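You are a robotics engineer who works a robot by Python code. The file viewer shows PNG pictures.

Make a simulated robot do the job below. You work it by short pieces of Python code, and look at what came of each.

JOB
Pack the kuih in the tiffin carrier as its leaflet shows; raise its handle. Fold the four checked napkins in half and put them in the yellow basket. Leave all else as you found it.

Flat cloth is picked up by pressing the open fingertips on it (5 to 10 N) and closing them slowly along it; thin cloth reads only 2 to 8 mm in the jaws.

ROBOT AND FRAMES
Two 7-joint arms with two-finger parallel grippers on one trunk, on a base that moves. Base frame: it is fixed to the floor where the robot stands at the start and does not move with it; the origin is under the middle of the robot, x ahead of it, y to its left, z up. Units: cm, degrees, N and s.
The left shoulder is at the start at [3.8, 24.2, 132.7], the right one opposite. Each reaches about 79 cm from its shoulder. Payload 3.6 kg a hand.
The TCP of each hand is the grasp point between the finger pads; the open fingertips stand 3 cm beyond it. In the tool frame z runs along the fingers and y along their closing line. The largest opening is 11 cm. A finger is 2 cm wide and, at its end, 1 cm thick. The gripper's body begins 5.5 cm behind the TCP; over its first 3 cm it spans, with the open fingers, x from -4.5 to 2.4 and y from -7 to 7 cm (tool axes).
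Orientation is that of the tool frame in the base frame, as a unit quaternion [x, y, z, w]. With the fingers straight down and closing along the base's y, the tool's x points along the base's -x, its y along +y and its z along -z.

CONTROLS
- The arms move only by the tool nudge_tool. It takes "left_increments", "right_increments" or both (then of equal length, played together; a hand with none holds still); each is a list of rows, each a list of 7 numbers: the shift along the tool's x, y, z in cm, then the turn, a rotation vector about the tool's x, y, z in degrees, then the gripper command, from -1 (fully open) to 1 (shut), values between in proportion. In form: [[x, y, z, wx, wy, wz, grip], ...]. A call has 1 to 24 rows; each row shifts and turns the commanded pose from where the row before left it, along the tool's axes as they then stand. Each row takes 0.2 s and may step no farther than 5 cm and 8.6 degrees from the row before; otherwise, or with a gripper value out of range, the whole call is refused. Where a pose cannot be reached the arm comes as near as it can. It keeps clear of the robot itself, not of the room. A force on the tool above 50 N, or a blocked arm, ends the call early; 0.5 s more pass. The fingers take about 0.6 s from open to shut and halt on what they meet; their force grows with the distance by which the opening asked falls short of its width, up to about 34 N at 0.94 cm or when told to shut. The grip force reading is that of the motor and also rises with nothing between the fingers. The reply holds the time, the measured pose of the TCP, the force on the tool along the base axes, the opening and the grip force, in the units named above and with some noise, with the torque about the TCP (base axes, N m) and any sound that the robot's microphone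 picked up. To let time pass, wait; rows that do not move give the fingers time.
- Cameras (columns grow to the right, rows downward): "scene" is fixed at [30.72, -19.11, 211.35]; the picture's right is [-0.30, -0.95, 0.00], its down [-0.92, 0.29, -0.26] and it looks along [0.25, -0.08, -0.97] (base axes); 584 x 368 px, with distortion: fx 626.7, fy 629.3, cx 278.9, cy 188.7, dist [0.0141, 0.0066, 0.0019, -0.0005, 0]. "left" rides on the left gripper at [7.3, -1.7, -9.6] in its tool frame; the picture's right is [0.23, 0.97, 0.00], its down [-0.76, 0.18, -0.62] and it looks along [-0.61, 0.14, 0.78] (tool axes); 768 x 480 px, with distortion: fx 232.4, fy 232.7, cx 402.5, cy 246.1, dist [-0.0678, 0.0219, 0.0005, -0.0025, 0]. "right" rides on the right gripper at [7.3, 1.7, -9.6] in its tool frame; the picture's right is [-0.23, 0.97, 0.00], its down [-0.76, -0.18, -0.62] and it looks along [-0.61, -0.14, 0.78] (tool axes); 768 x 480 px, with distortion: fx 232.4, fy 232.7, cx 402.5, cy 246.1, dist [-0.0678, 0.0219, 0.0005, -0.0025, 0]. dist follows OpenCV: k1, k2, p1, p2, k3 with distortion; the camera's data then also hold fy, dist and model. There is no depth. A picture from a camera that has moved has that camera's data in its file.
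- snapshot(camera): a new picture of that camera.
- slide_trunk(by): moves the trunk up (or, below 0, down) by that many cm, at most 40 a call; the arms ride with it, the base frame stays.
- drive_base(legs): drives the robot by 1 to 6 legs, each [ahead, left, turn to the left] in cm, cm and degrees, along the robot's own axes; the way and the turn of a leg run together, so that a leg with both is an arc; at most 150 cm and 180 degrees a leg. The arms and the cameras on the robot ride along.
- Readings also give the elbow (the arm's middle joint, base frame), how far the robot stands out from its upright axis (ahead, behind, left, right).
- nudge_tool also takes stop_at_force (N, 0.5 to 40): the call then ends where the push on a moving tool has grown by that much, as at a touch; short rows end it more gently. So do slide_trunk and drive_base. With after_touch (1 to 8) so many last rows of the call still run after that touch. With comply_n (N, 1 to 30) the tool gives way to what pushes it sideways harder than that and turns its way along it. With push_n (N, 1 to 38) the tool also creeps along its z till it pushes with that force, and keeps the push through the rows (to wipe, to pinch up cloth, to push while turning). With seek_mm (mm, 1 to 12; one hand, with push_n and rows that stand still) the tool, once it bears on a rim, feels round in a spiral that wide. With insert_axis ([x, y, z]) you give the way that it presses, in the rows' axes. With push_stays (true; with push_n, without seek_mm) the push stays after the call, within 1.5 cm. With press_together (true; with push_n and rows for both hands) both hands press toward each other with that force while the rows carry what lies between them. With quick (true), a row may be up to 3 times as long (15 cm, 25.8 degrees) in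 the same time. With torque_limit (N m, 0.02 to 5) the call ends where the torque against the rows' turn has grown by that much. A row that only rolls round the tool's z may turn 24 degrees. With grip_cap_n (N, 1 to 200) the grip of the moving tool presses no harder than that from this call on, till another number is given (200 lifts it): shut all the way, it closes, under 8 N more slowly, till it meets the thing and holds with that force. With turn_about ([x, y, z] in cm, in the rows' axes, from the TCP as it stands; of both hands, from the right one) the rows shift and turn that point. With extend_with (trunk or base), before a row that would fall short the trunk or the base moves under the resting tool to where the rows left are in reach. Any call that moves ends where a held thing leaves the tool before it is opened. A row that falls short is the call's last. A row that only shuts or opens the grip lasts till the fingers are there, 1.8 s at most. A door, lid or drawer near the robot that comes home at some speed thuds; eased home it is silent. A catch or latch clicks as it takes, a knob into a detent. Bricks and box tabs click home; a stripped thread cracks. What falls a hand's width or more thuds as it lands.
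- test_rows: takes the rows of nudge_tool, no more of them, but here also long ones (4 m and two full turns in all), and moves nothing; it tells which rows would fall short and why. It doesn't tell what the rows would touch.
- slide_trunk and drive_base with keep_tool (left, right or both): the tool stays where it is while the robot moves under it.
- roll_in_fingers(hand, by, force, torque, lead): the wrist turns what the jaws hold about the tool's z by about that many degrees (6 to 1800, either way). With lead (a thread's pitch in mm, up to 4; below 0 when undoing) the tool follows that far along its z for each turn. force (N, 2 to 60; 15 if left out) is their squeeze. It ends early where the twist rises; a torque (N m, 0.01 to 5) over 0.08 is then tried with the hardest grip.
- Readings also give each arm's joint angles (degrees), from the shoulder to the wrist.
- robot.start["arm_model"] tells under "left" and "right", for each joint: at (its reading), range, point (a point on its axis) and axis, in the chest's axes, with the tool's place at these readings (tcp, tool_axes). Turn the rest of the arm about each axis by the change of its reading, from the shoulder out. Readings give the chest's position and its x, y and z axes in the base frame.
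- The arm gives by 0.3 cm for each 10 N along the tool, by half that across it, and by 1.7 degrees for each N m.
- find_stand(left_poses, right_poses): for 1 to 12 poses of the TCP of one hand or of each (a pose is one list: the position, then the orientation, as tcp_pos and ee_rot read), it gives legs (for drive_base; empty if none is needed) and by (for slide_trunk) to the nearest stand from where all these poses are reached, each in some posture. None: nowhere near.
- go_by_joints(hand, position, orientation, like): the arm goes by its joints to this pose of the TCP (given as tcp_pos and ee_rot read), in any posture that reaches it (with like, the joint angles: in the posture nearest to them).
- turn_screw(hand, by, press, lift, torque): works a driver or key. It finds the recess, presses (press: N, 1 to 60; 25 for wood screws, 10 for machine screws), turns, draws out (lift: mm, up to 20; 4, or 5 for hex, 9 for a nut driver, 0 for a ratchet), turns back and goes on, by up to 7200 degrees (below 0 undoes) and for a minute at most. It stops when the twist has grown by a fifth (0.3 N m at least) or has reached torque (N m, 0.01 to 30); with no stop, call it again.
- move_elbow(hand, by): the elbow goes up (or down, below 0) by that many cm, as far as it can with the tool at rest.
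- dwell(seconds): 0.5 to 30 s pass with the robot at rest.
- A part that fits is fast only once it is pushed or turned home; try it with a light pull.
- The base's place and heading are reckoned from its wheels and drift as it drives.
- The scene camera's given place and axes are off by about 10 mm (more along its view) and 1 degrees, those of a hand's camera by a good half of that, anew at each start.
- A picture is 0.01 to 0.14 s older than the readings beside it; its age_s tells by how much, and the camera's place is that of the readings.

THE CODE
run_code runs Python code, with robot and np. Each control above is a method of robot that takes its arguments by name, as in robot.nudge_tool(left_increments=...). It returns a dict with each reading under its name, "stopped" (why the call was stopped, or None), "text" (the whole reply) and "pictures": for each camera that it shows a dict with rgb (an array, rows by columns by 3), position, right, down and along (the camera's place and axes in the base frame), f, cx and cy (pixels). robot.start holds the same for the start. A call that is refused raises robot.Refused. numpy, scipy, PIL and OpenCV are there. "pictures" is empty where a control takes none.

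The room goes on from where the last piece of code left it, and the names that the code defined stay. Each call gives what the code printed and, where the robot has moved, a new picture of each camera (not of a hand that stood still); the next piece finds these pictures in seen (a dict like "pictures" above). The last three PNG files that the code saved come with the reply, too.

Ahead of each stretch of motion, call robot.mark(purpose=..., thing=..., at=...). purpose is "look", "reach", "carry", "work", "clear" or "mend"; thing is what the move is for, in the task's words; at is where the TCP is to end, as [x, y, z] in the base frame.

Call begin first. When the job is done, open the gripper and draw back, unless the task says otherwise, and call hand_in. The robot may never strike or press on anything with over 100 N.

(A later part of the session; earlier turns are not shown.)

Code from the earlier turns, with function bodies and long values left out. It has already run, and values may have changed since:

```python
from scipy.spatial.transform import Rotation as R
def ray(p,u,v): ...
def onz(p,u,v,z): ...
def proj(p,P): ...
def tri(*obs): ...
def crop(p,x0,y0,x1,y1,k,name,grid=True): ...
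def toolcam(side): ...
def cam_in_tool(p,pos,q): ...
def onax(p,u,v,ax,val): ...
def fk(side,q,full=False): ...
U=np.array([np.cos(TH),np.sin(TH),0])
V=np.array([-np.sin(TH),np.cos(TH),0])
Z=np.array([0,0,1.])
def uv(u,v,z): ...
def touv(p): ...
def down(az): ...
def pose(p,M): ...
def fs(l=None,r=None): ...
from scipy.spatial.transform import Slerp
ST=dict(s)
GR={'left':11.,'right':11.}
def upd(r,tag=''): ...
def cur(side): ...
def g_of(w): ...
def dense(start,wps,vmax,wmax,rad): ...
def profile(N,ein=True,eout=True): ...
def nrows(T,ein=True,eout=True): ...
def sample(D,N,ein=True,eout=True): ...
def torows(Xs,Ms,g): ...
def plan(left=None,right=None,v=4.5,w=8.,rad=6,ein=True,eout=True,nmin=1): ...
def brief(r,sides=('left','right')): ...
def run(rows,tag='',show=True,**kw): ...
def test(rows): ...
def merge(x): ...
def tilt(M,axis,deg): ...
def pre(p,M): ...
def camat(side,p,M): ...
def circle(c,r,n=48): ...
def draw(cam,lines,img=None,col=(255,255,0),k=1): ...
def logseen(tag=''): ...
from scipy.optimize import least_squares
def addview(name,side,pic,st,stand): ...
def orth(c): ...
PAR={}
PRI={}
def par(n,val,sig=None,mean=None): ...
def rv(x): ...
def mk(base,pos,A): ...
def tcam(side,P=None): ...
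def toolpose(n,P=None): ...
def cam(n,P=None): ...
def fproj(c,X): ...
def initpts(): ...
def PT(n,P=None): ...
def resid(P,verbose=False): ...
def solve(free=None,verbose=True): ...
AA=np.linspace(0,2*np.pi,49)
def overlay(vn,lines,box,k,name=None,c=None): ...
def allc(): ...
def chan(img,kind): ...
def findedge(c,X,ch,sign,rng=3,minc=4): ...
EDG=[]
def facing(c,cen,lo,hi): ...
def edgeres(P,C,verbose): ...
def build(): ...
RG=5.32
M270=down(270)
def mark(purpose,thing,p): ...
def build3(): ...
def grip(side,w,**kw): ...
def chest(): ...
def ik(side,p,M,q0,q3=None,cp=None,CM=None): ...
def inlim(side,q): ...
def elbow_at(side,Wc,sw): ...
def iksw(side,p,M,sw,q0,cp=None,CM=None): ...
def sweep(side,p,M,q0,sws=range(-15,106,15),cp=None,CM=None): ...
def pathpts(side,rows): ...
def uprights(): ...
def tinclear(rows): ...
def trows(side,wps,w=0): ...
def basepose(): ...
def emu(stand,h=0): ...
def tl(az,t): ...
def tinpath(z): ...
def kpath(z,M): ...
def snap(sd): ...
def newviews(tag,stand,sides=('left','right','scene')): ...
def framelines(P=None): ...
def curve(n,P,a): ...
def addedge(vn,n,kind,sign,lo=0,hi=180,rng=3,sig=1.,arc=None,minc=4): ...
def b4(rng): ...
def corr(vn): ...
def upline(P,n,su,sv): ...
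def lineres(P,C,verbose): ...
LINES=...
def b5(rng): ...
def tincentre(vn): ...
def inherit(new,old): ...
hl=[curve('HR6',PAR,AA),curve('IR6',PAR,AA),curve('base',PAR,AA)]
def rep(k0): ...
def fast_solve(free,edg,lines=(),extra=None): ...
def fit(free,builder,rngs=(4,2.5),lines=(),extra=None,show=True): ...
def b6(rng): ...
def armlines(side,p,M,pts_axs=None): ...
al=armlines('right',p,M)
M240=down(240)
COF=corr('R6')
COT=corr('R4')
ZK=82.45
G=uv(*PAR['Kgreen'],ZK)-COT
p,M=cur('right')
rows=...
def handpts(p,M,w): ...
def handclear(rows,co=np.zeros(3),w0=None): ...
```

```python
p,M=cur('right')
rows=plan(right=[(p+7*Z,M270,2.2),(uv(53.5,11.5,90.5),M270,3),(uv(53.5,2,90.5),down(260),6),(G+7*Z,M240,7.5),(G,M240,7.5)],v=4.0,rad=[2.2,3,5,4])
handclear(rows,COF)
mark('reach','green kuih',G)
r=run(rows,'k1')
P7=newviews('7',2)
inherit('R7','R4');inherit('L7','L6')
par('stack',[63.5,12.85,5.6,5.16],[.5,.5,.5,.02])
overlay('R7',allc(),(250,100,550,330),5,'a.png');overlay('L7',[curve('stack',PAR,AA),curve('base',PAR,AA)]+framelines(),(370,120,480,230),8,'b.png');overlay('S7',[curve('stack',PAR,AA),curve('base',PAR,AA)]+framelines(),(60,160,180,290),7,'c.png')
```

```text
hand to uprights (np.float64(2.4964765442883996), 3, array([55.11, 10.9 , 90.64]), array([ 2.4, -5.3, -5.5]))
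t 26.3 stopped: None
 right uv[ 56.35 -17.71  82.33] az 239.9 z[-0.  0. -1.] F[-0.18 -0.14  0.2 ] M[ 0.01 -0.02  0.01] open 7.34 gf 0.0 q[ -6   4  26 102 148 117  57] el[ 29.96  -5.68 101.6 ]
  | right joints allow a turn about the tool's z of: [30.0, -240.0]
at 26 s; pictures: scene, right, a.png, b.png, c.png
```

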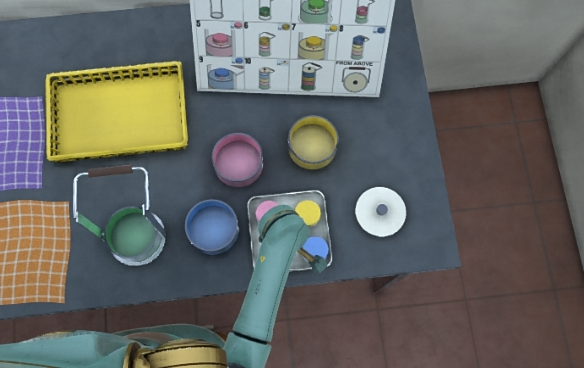

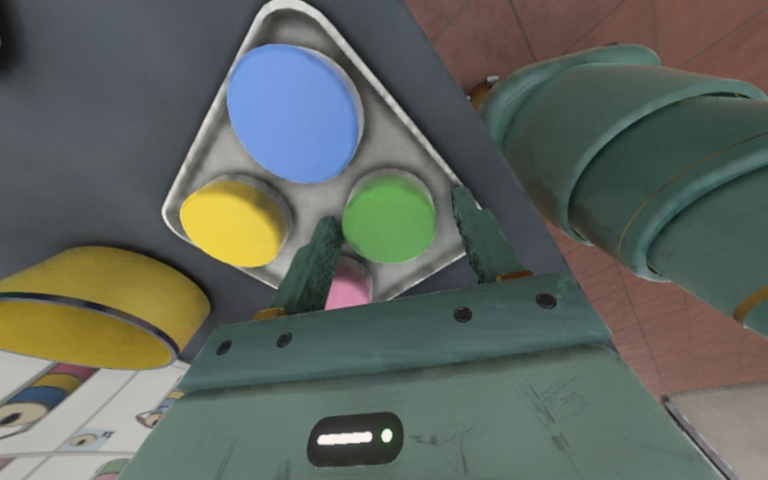

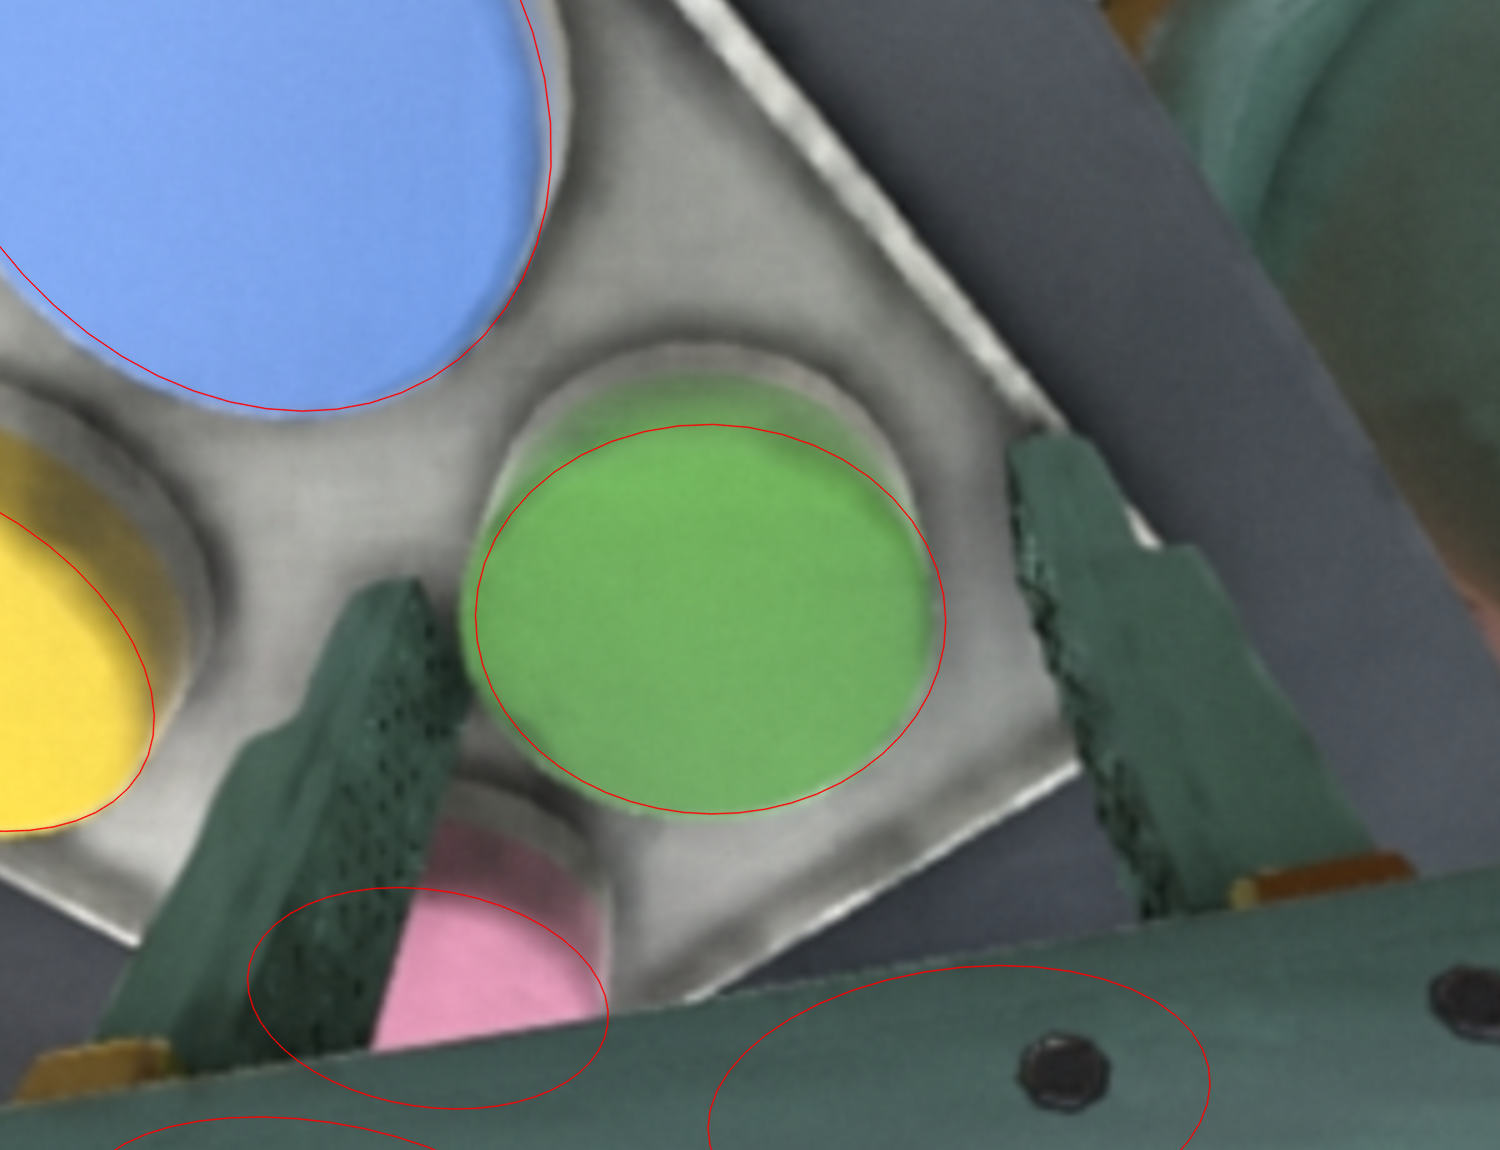

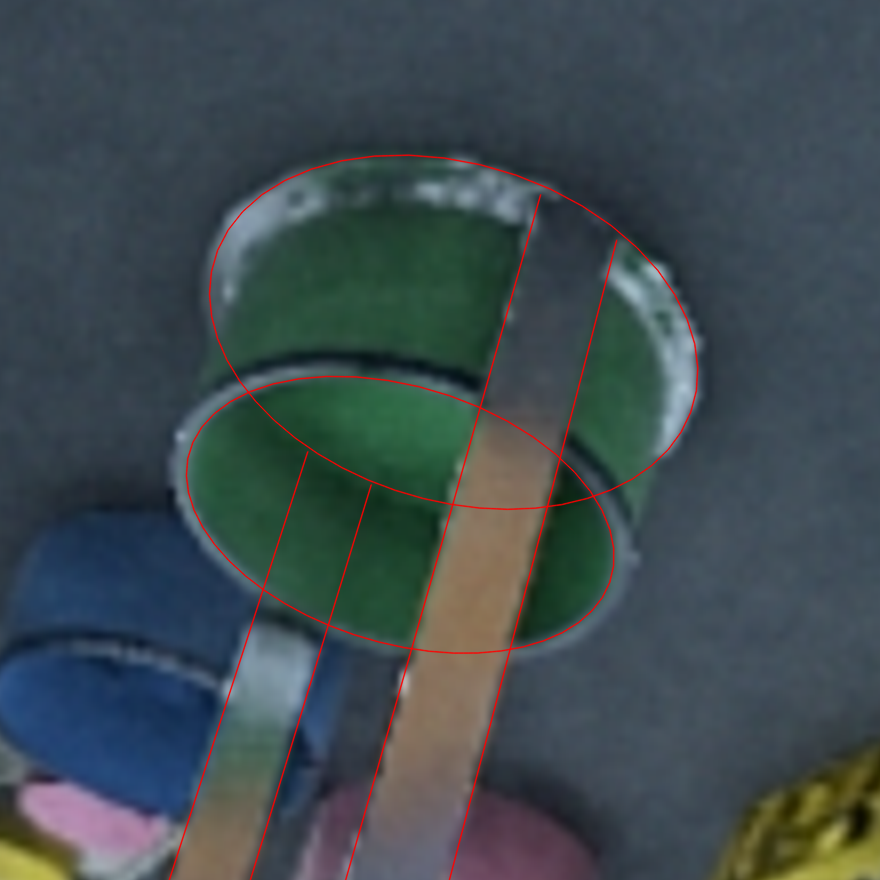

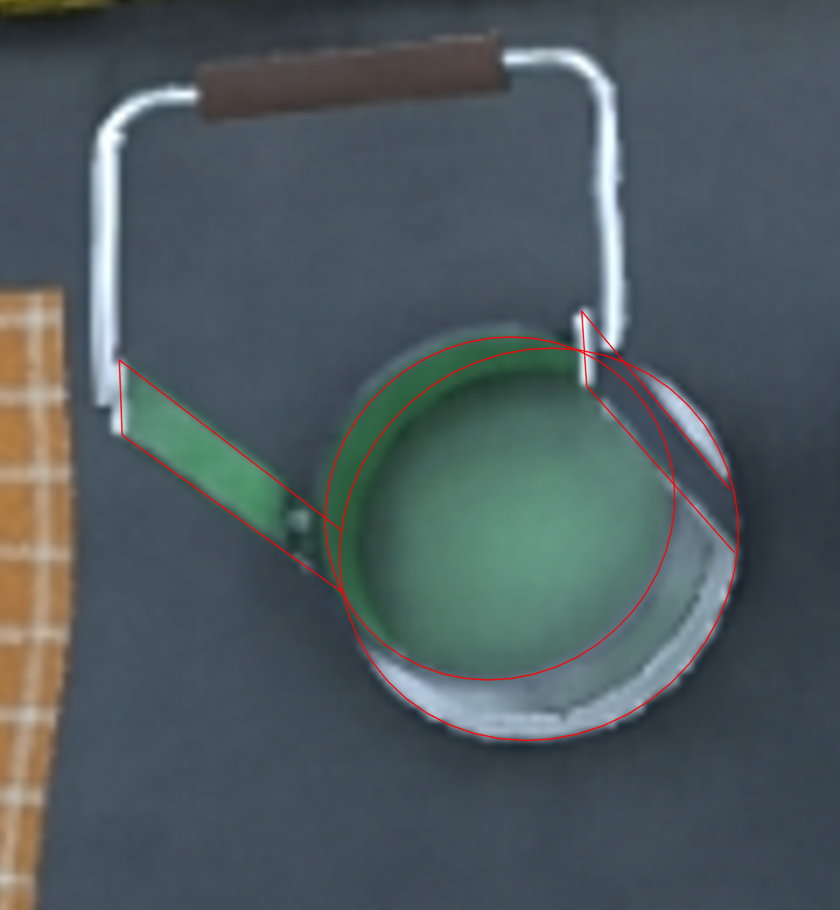

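```python
def b7(rng):
    addedge('R7','Kgreen','green',-1,70,180,rng+1,1.5);addedge('R7','Kblue','blue',-1,0,180,rng+1,2);addedge('R7','Kyellow','yellow',-1,90,180,rng+1,2)
fit(['eR7'],b7)
def intool(vn,X): p,M=toolpose(vn);return M.T@(X-p)
k=intool('R7',uv(*PAR['Kgreen'],PAR['zt'][0]+PAR['kuih'][0]));print('kuih top in tool',k,'corr',touv(corr('R7')))
mark('reach','green kuih',cur('right')[0])
r=run({'right':[[float(k[0]),float(k[1]),0,0,0,0,g_of(6.4)],[0,0,0,0,0,0,1]]},grip_cap_n=5)
```

```text
R7 Kgreen n=29 mean 0.03 sd 0.45;  R7 Kblue n=46 mean -0.38 sd 0.49;  R7 Kyellow n=24 mean 0.08 sd 0.47;
eR7 [-0.08  0.06  0.07 -0.   -0.06 -0.03] +- [0.03 0.02 0.03 0.2  0.2  0.17]
kuih top in tool [-0.04 -0.2   1.6 ] corr [ 0.1  -0.11  0.07]
t 28.0 stopped: None
 right uv[ 56.57 -17.73  82.38] az 239.9 z[-0. -0. -1.] F[-0.31  0.04  1.9 ] M[-0.02  0.02  0.  ] open 5.39 gf 5.1 q[ -5   3  26 101 147 118  56] el[ 30.5   -5.15 101.5 ]
  | right joints allow a turn about the tool's z of: [30.0, -240.0]
at 28 s; pictures: scene, right
```

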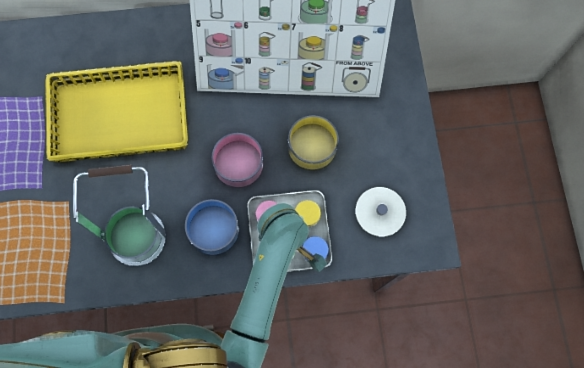

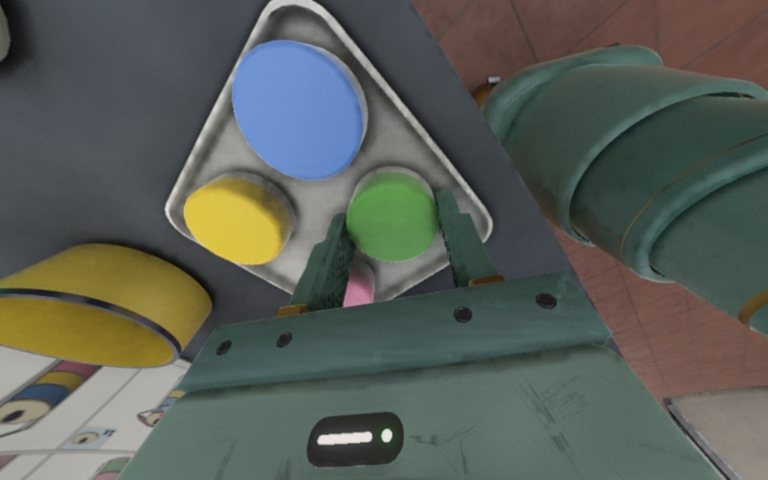

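```python
p,M=cur('right')
EK=uv(56.5,12.85,89.6)-COF
for dv in(-.3,0,.3):
    sv=dict(ST);ST['right_tcp_pos']=EK+dv*V;ST['right_ee_rot']=R.from_matrix(M240).as_quat()
    rr=plan(right=[(uv(63.5,12.85+dv,89.3)-COF,M240,6.1),(uv(63.5,12.85+dv,83.3)-COF,M240,6.1)],v=2,rad=1);handclear(rr,COF,6.1);ST.update(sv)
rows=plan(right=[(p+8*Z,M240,0),(uv(54,-2,90.5),M240,0),(uv(54.3,11.5,89.7),M240,0),(EK,M240,0)],v=4.2,rad=[4,6,2.5])
handclear(rows,COF,5.4);test(rows)
```

```text
hand to uprights (np.float64(0.8101556318294115), 1, array([59.07, 12.55, 89.49]), array([ 2.4, -5.3, -5.5]))
hand to uprights (np.float64(1.0567574805210265), 4, array([63.25, 12.85, 88.34]), array([-4.5,  1.7, -5.5]))
hand to uprights (np.float64(0.7567575238828952), 4, array([63.25, 13.15, 88.34]), array([-4.5,  1.7, -5.5]))
hand to uprights (np.float64(2.1979715988889494), 8, array([54.51,  8.11, 90.24]), array([-2.4, -5.3, -5.5]))
11 rows: every row is in reach
at 28 s; pictures: scene
```

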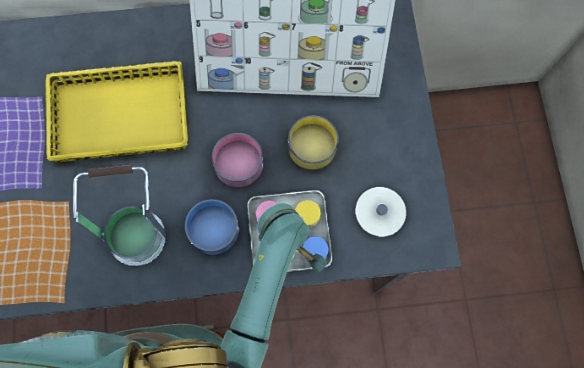

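```python
mark('carry','green kuih',uv(63.5,12.85,83.2))
r=run(rows,'k1e')
P8=newviews('8',2)
inherit('R8','R6');inherit('L8','L6')
def b8(rng):
    addedge('R8','stack','green',-1,0,180,rng+2,1.5,arc=(260,20));addedge('R8','base','lum',-1,0,180,rng+1,1.5,arc=(205,250))
fit(['eR8'],b8);print(touv(corr('R8')))
p,M=toolpose('R8');al=armlines('right',p,M)
overlay('R8',[curve('stack',PAR,AA),curve('base',PAR,AA)]+framelines(),(100,60,520,330),4,'a.png');overlay('L8',al,(290,120,480,320),6,'b.png')
```

```text
t 30.7 stopped: None
 right uv[56.15 13.11 89.38] az 239.9 z[ 0. -0. -1.] F[-0.02  0.1  -0.3 ] M[ 0.   -0.01 -0.01] open 5.37 gf 4.0 q[ -3  -1 -29 115 121 142  93] el[ 31.32  -0.1  101.39]
  | right joints allow a turn about the tool's z of: [0.0, -310.0]
  R8 stack n=13 mean 0.03 sd 0.35;  R8 base n=6 mean -0.29 sd 0.17;
eR8 [ 0.01 -0.18  0.21  0.34 -0.27  0.04] +- [0.12 0.07 0.16 0.25 0.24 0.25]
[ 0.29 -0.33  0.21]
at 31 s; pictures: scene, right, a.png, b.png
```

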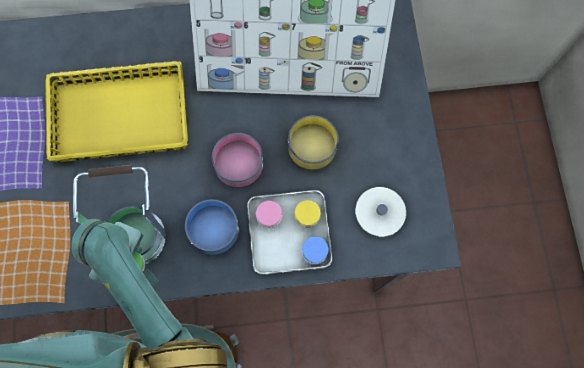

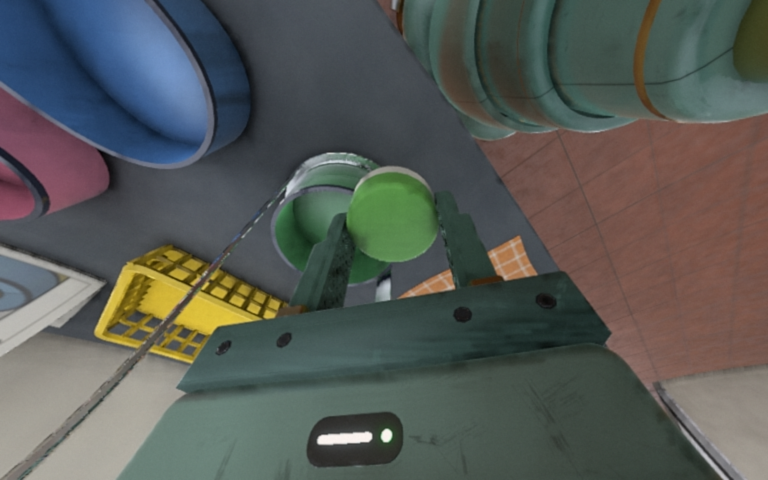

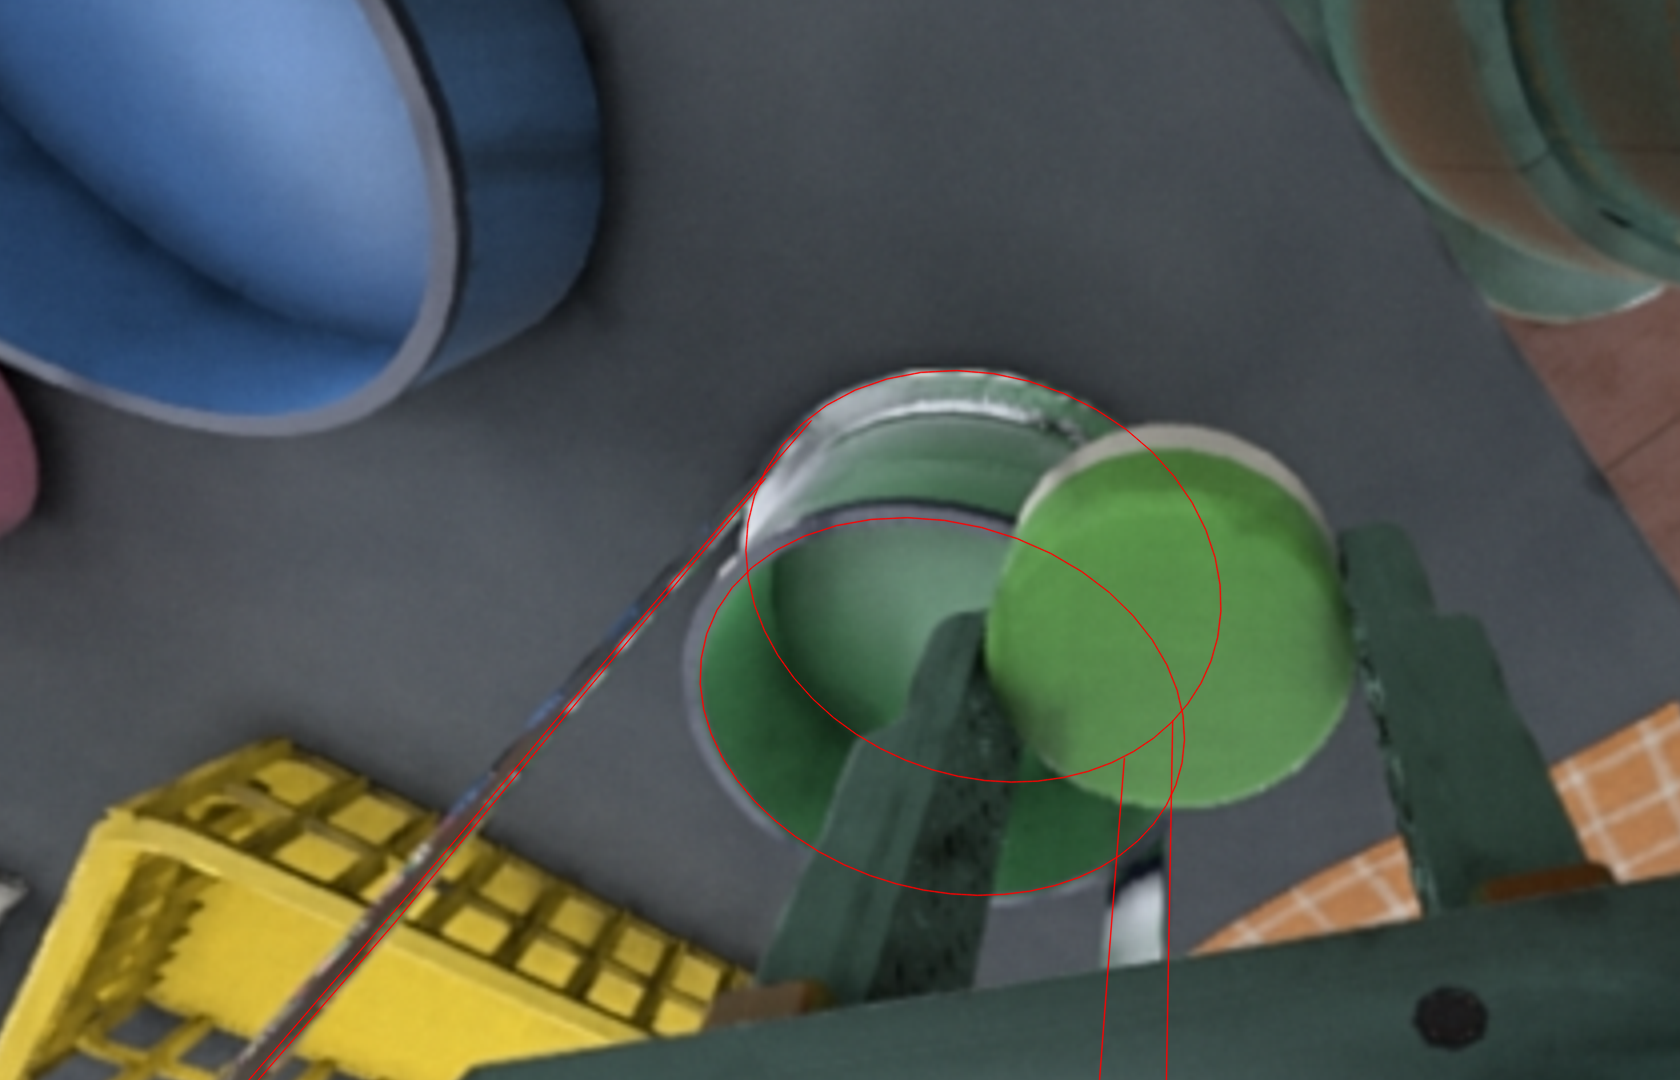

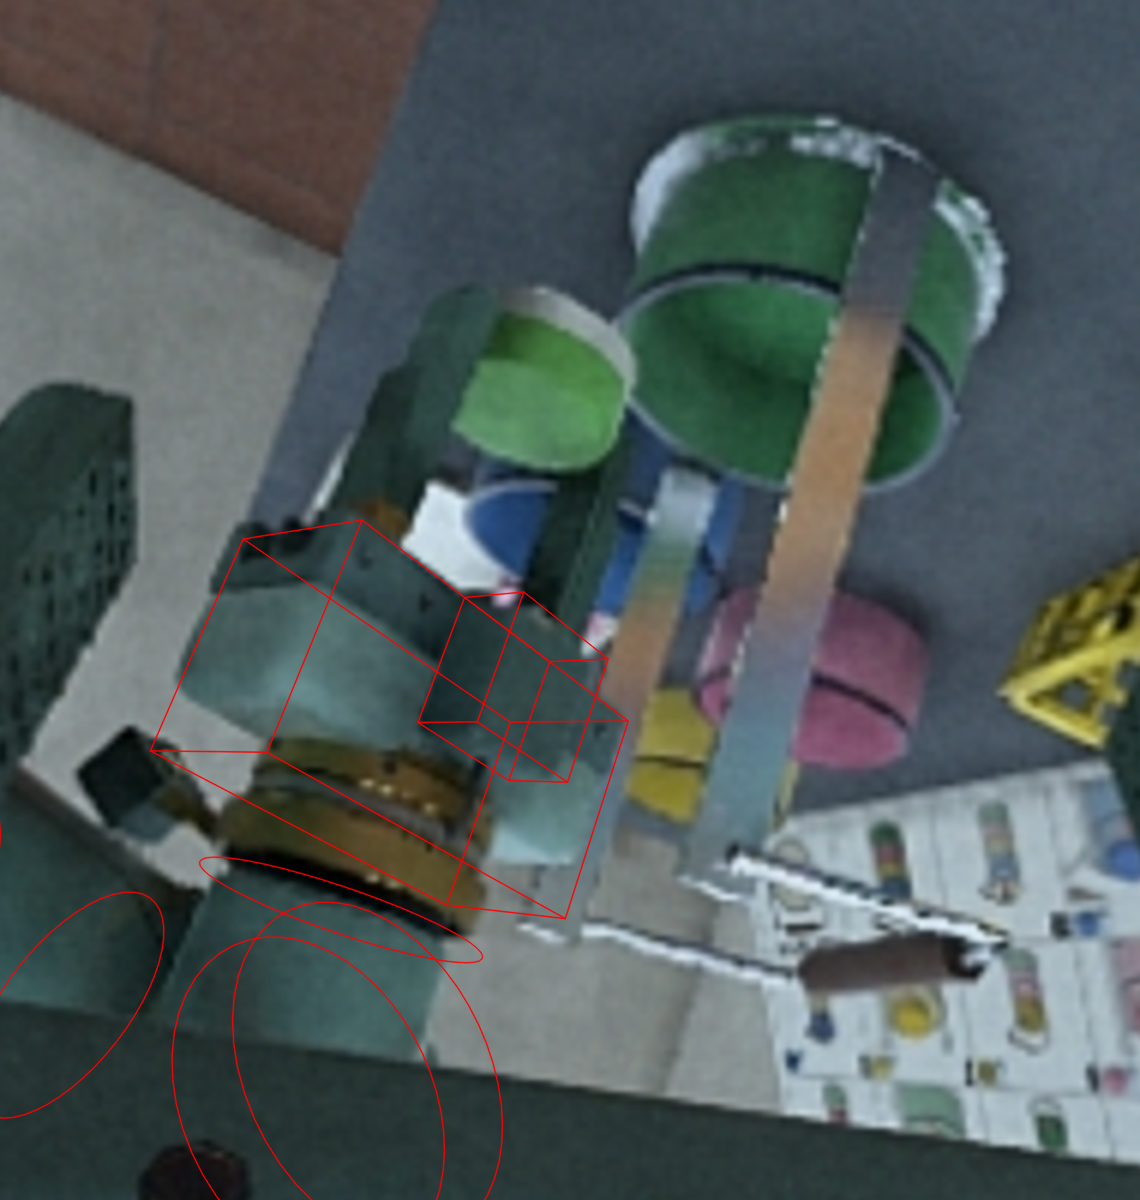

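```python
CK=corr('R8')*.5+COF*.5
rows=plan(right=[(uv(63.5,12.85,89.4)-CK,M240,0),(uv(63.5,12.85,85.2)-CK,M240,0)],v=1.8,rad=1.2)
handclear(rows,CK,5.4)
r=run(rows,'k1in')
P9=newviews('9',2)
inherit('R9','R8');inherit('L9','L6')
overlay('R9',[curve('stack',PAR,AA),curve('base',PAR,AA)]+framelines(),(100,60,520,330),4,'a.png');overlay('L9',framelines(),(300,120,480,320),6,'b.png');overlay('S9',framelines(),(60,160,200,300),7,'c.png')
```

```text
hand to uprights (np.float64(1.0580007255734163), 4, array([62.72, 12.85, 89.1 ]), array([-4.5,  1.7, -9. ]))
t 32.5 stopped: None
 right uv[63.24 13.07 84.87] az 239.8 z[ 0.  0. -1.] F[ 0.37  0.18 -0.3 ] M[-0.02  0.06  0.01] open 5.37 gf 3.8 q[  7  -4 -24  95 135 124 101] el[ 36.91   0.98 101.9 ]
  | right joints allow a turn about the tool's z of: [0.0, -300.0]
at 33 s; pictures: scene, right, a.png, b.png, c.png
```

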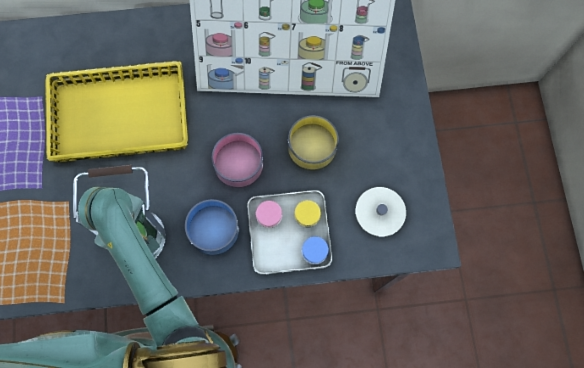

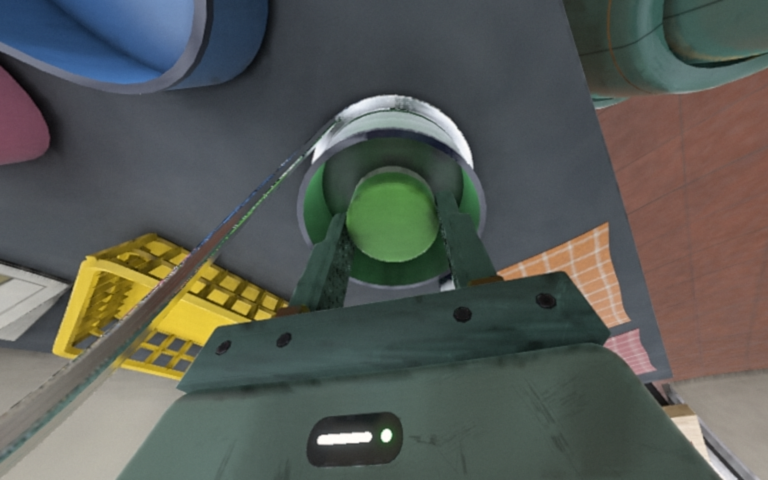

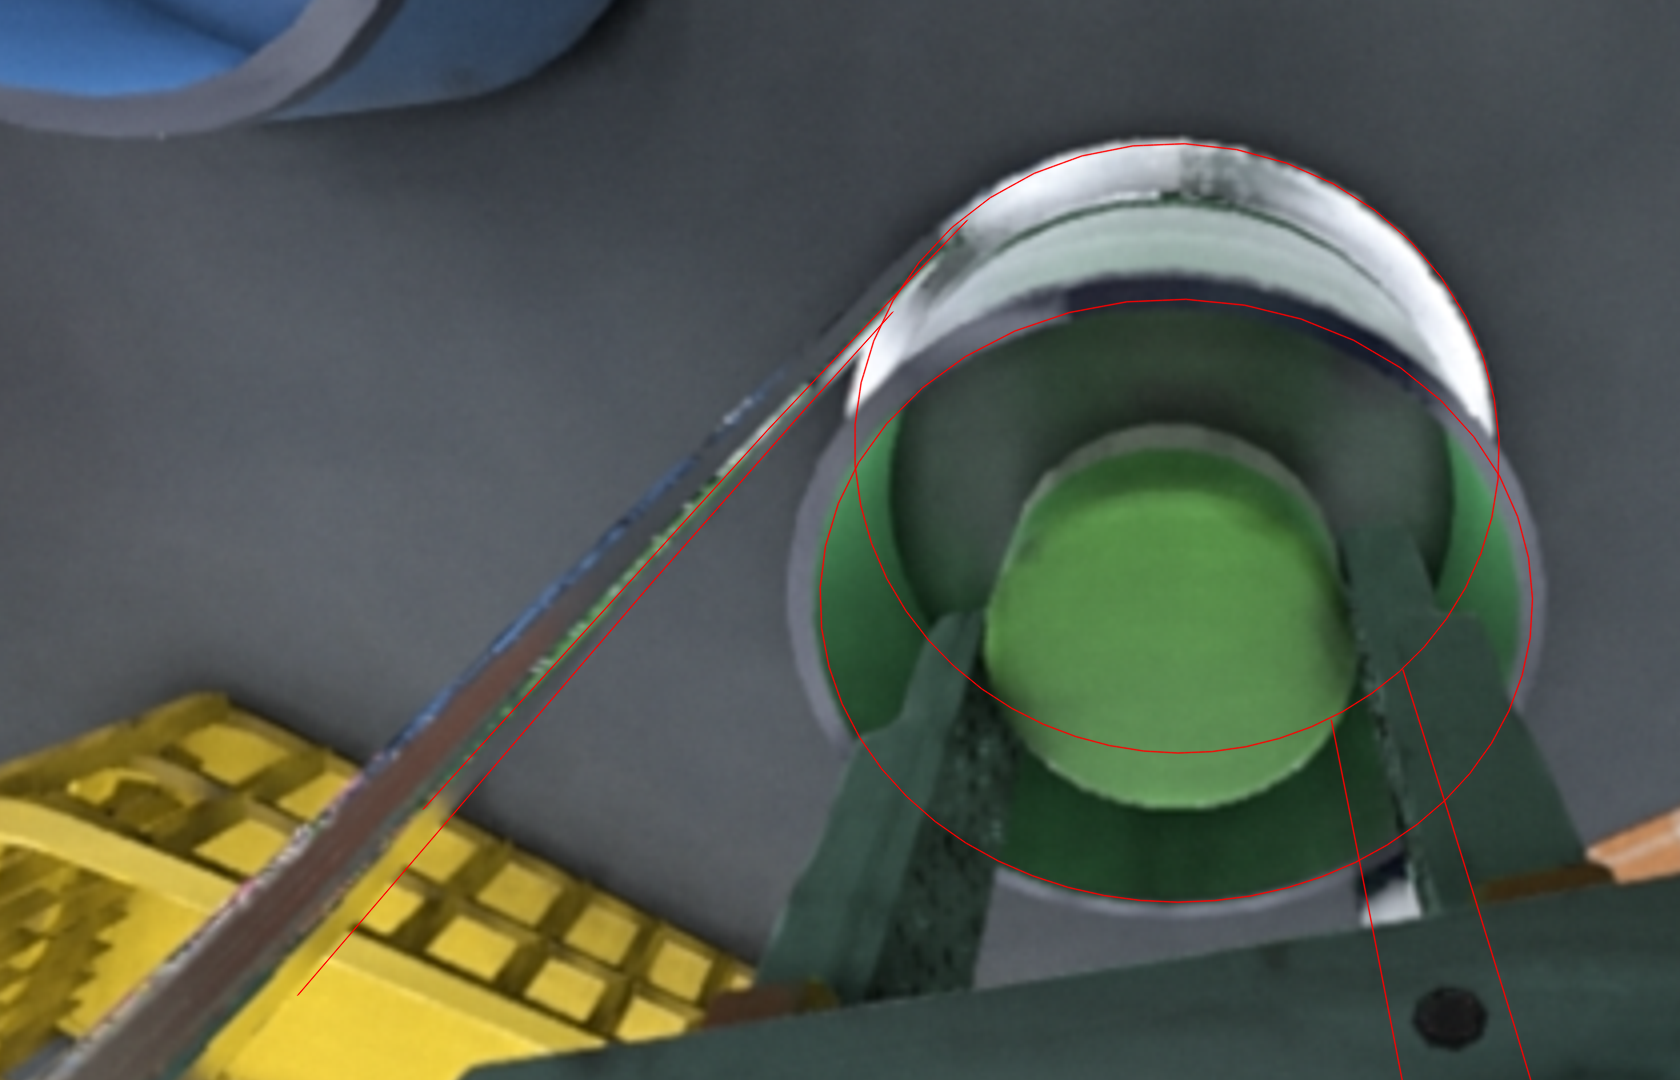

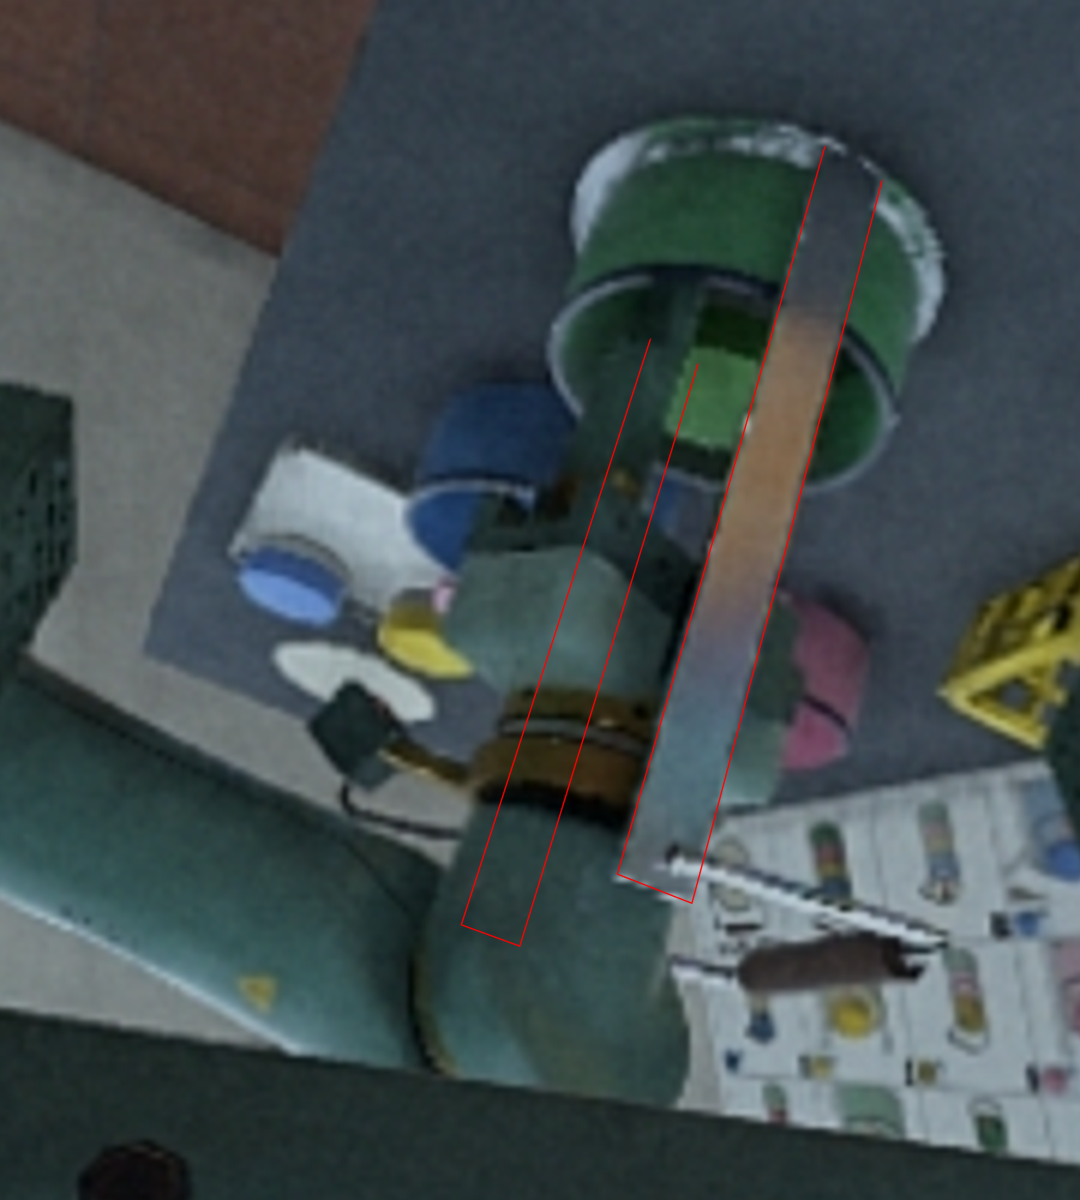

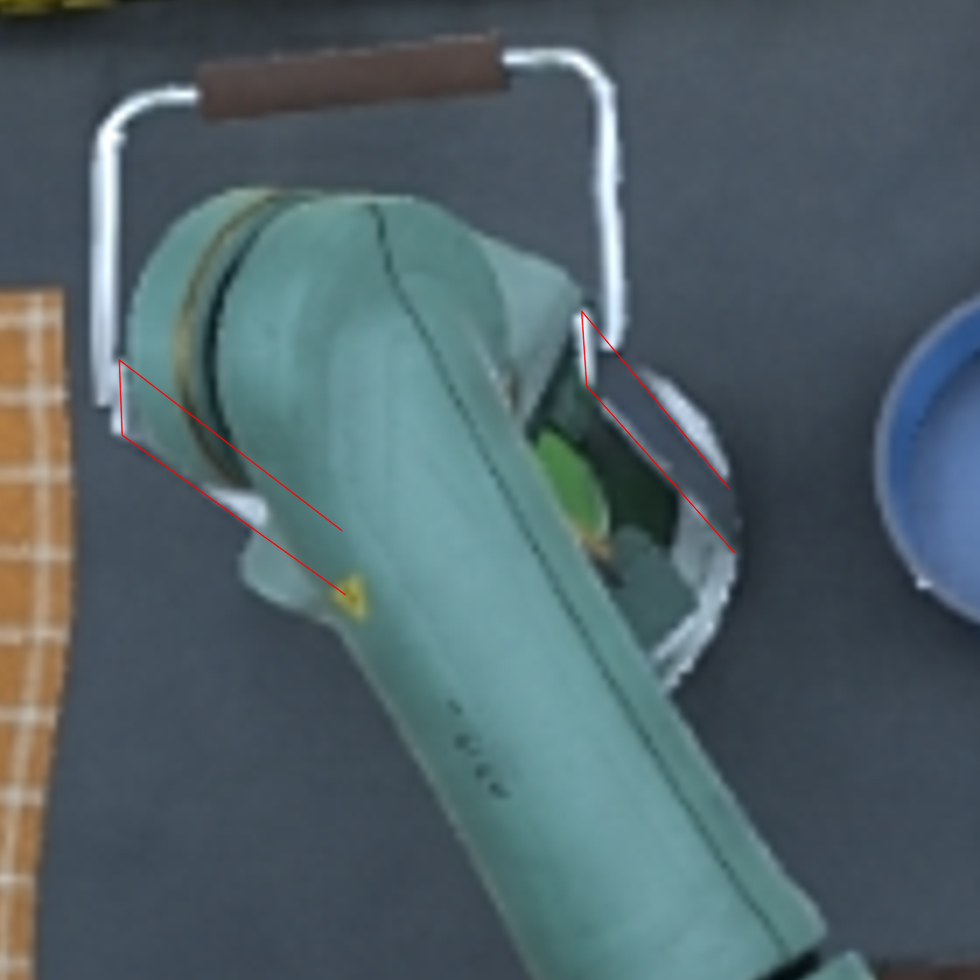

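```python
def lower(side,d,f=3,step=.3,w=0,**kw):
    n=int(np.ceil(d/step));M=cur(side)[1];s_=M.T@(-Z)*d/n
    return run({side:[[float(s_[0]),float(s_[1]),float(s_[2]),0,0,0,g_of(w)]]*n},stop_at_force=f,**kw)
r=lower('right',2.4,2.5)
```

```text
t 34.6 stopped: stopped in row 8 (right hand): the force on the tool changed by as much as was asked; the commanded pose now lies on the row's line, as far along as the tool got
 right uv[63.27 13.13 83.1 ] az 239.8 z[ 0.  0. -1.] F[-0.04  0.2  -0.5 ] M[-0.03  0.    0.01] open 5.37 gf 4.0 q[  7  -4 -24  91 138 119 104] el[ 36.87   1.19 101.8 ]
  | right joints allow a turn about the tool's z of: [0.0, -300.0]
  | stopped in row 8 (right hand): the force on the tool changed by as much as was asked; the commanded pose now lies on the row's line, as far along as the tool got
at 35 s; pictures: scene, right
```

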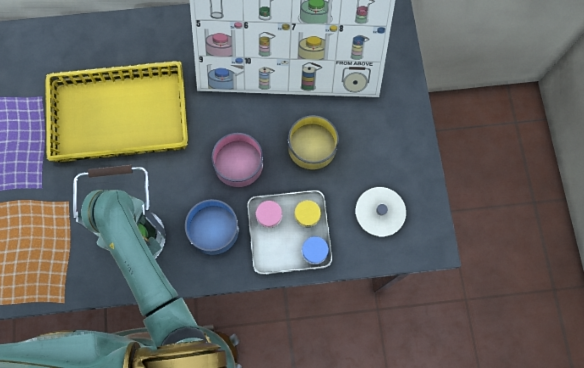

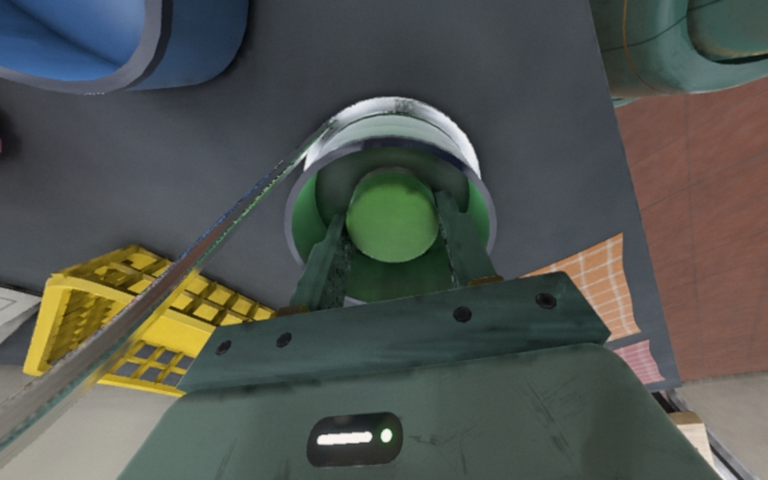

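```python
def obstacles(handle_deg=0):
    a=touv(PT('upL'));b=touv(PT('upR'));pts=[]
    for q,dv in((a,-.14),(b,.14)):
        pts+=[(q[0]+du,q[1]+dv,z) for du in np.linspace(-.95,.95,4) for z in np.arange(100.7,79,-.7)]
    c,s_=np.cos(np.radians(handle_deg)),np.sin(np.radians(handle_deg))
    for v in(19.3,6.3): pts+=[(63.5+t*c,v,99.7+t*s_) for t in np.linspace(0,8.4,12)]
    pts+=[(63.5+t*c,v,99.7+t*s_) for v in np.linspace(6.3,19.3,15) for t in(7.7,9.1)]
    return np.array(pts)
from scipy.spatial import cKDTree
def handclear(rows,co=np.zeros(3),w0=None,side='right',hd=0):
    T=cKDTree(obstacles(hd));pp=pathpts(side,rows);ws=[GR[side] if w0 is None else w0]+[max(w0 or 0,11*(1-r_[6])/2) for r_ in rows[side]];best=(99,None)
    for i in range(len(pp)-1):
        sl=Slerp([0,1],R.from_matrix([pp[i][1],pp[i+1][1]]))
        for f in np.linspace(0,1,6):
            p=pp[i][0]*(1-f)+pp[i+1][0]*f+co;M=sl(f).as_matrix()
            X=handpts(p,M,ws[i]*(1-f)+ws[i+1]*f);d=T.query(np.stack([X@U,X@V,X[:,2]],1))[0]
            if d.min()<best[0]: best=(round(float(d.min()),2),i,touv(p),M.T@(X[d.argmin()]-p))
    print('hand to carrier',best);return best[0]
def release_kuih(name):
    mark('clear',name,uv(54,12,cur('right')[0][2]+6))
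    return run({'right':[[0,0,.1,0,0,0,g_of(5.8)],[0,0,0,0,0,0,g_of(6.15)],[0,0,0,0,0,0,g_of(6.15)]]})
r=release_kuih('green kuih')
def out_and_to(G,Mg,wg,zt,via=None):
    p,M=cur('right');q=touv(p)
    wps=[(p+6*Z,M,6.15),(uv(53.5,q[1],q[2]+6.3),M,6.15),(uv(53.5,0,max(q[2]+5,zt)),M,(6.15+wg)/2)]+(via or [])+[(uv(*touv(G)[:2],zt),Mg,wg),(G,Mg,wg)]
    return plan(right=wps,v=3.8,rad=[2,3.5,6]+[5]*len(via or [])+[4])
G=uv(PAR['Tpink'][0]-RG,PAR['Tpink'][1],82.7)-COT
rows=out_and_to(G,M270,3.2,91)
handclear(rows,CK);test(rows)
for p_,M_ in pathpts('right',rows): print(touv(p_),end=' ')
```

```text
t 35.3 stopped: None
 right uv[63.27 13.1  82.94] az 240.1 z[-0.  0. -1.] F[0.02 0.41 0.5 ] M[-0.05  0.    0.01] open 6.15 gf 0.1 q[  7  -4 -24  91 138 118 104] el[ 36.79   1.16 101.8 ]
  | right joints allow a turn about the tool's z of: [0.0, -300.0]
hand to carrier (1.07, 2, array([60.22, 12.83, 89.32]), array([ 2.4, -5.3, -8. ]))
16 rows: every row is in reach
[63.27 13.1  82.94] [63.27 13.1  84.62] [63.15 13.1  87.79] [59.94 13.1  89.04] [56.2  13.05 89.16] [53.61 10.75 89.55] [53.5   7.05 90.05] [53.78  3.36 90.53] [55.3  -0.02 90.86] [58.02 -2.56 91.  ] [61.25 -4.45 91.  ] [64.5  -6.31 91.  ] [67.75 -8.17 91.  ] [70.83 -9.94 90.15] [ 71.84 -10.52  86.72] [ 71.84 -10.52  83.91] [ 71.84 -10.52  82.6 ]
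at 35 s; pictures: scene, right
```

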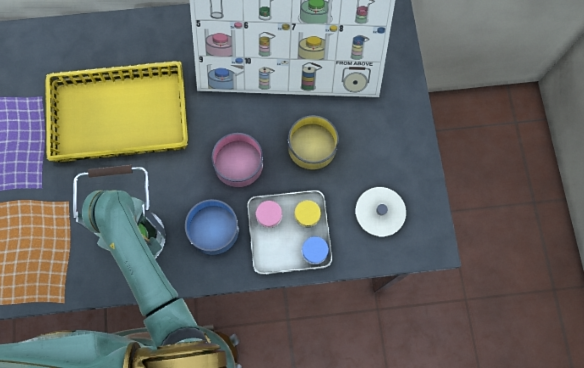

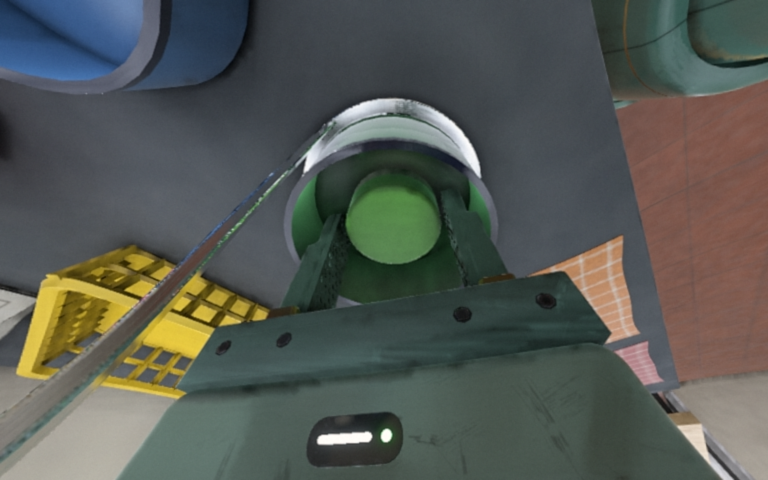

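```python
def dense2(start,wps,vmax,wmax,rad):
    if not callable(vmax): return dense1(start,wps,vmax,wmax,rad)
    X,Rs,Gs,c=dense1(start,wps,4.,wmax,rad)
    vv=vmax(.5*(X[1:]+X[:-1]))
    c=np.maximum(np.linalg.norm(np.diff(X,axis=0),axis=1)/vv,np.degrees((Rs[:-1].inv()*Rs[1:]).magnitude())/wmax)+1e-6
    return X,Rs,Gs,np.r_[0,np.cumsum(c)]
dense1=dense;dense=dense2
def vframe(X,lo=2.0,hi=4.4):
    d=np.hypot(X@U-63.5,X@V-12.85);return np.interp(d,[7,18],[lo,hi])
def out_and_to(G,Mg,wg,zt,via=None):
    p,M=cur('right');q=touv(p)
    wps=[(p+6*Z,M,6.15),(uv(54,q[1],q[2]+6.3),M,6.15),(uv(54,0,max(q[2]+5,zt)),M,(6.15+wg)/2)]+(via or [])+[(uv(*touv(G)[:2],zt),Mg,wg),(G,Mg,wg)]
    return plan(right=wps,v=vframe,rad=[2,3.5,6]+[5]*len(via or [])+[4])
rows=out_and_to(G,M270,3.2,91);print(len(rows['right']))
if handclear(rows,CK)>.9:
    mark('reach','pink tin',G)
    r=run(rows,'t2')
    P10=newviews('10',2)
    inherit('R10','R7');inherit('L10','L6')
    def b10(rng):
        addedge('R10','Tpink','pink',-1,0,180,rng+2,1.5,arc=(225,70));addedge('R10','Bpink','pink',-1,0,45,rng+2,1.5)
    fit(['eR10'],b10);k=intool('R10',uv(*PAR['Tpink'],PAR['zt'][0]+PAR['tin'][0]));print('rim in tool',k,touv(corr('R10')))
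    overlay('R10',allc(),(150,100,480,330),4,'a.png');overlay('S10',[curve('stack',PAR,AA),curve('base',PAR,AA)]+framelines(),(60,160,180,290),6,'c.png')
```

```text
19
hand to carrier (1.07, 5, array([59.07, 12.83, 89.37]), array([  2.4,  -5.3, -10.5]))
t 39.6 stopped: None
 right uv[ 71.79 -10.56  82.71] az 269.9 z[ 0.  0. -1.] F[-0.04  0.2   0.5 ] M[-0.03  0.    0.  ] open 3.13 gf 0.1 q[ 19   4  10  76 144 113  42] el[ 43.42  -5.07 103.5 ]
  | right joints allow a turn about the tool's z of: [100.0, -230.0]
  R10 Tpink n=26 mean 0.11 sd 0.58;  R10 Bpink n=12 mean -0.16 sd 0.24;
eR10 [ 0.03 -0.03 -0.06  0.07 -0.08 -0.04] +- [0.05 0.03 0.06 0.23 0.23 0.25]
rim in tool [-0.1  -5.35 -0.14] [ 0.24 -0.21 -0.06]
at 40 s; pictures: scene, right, a.png, c.png
```

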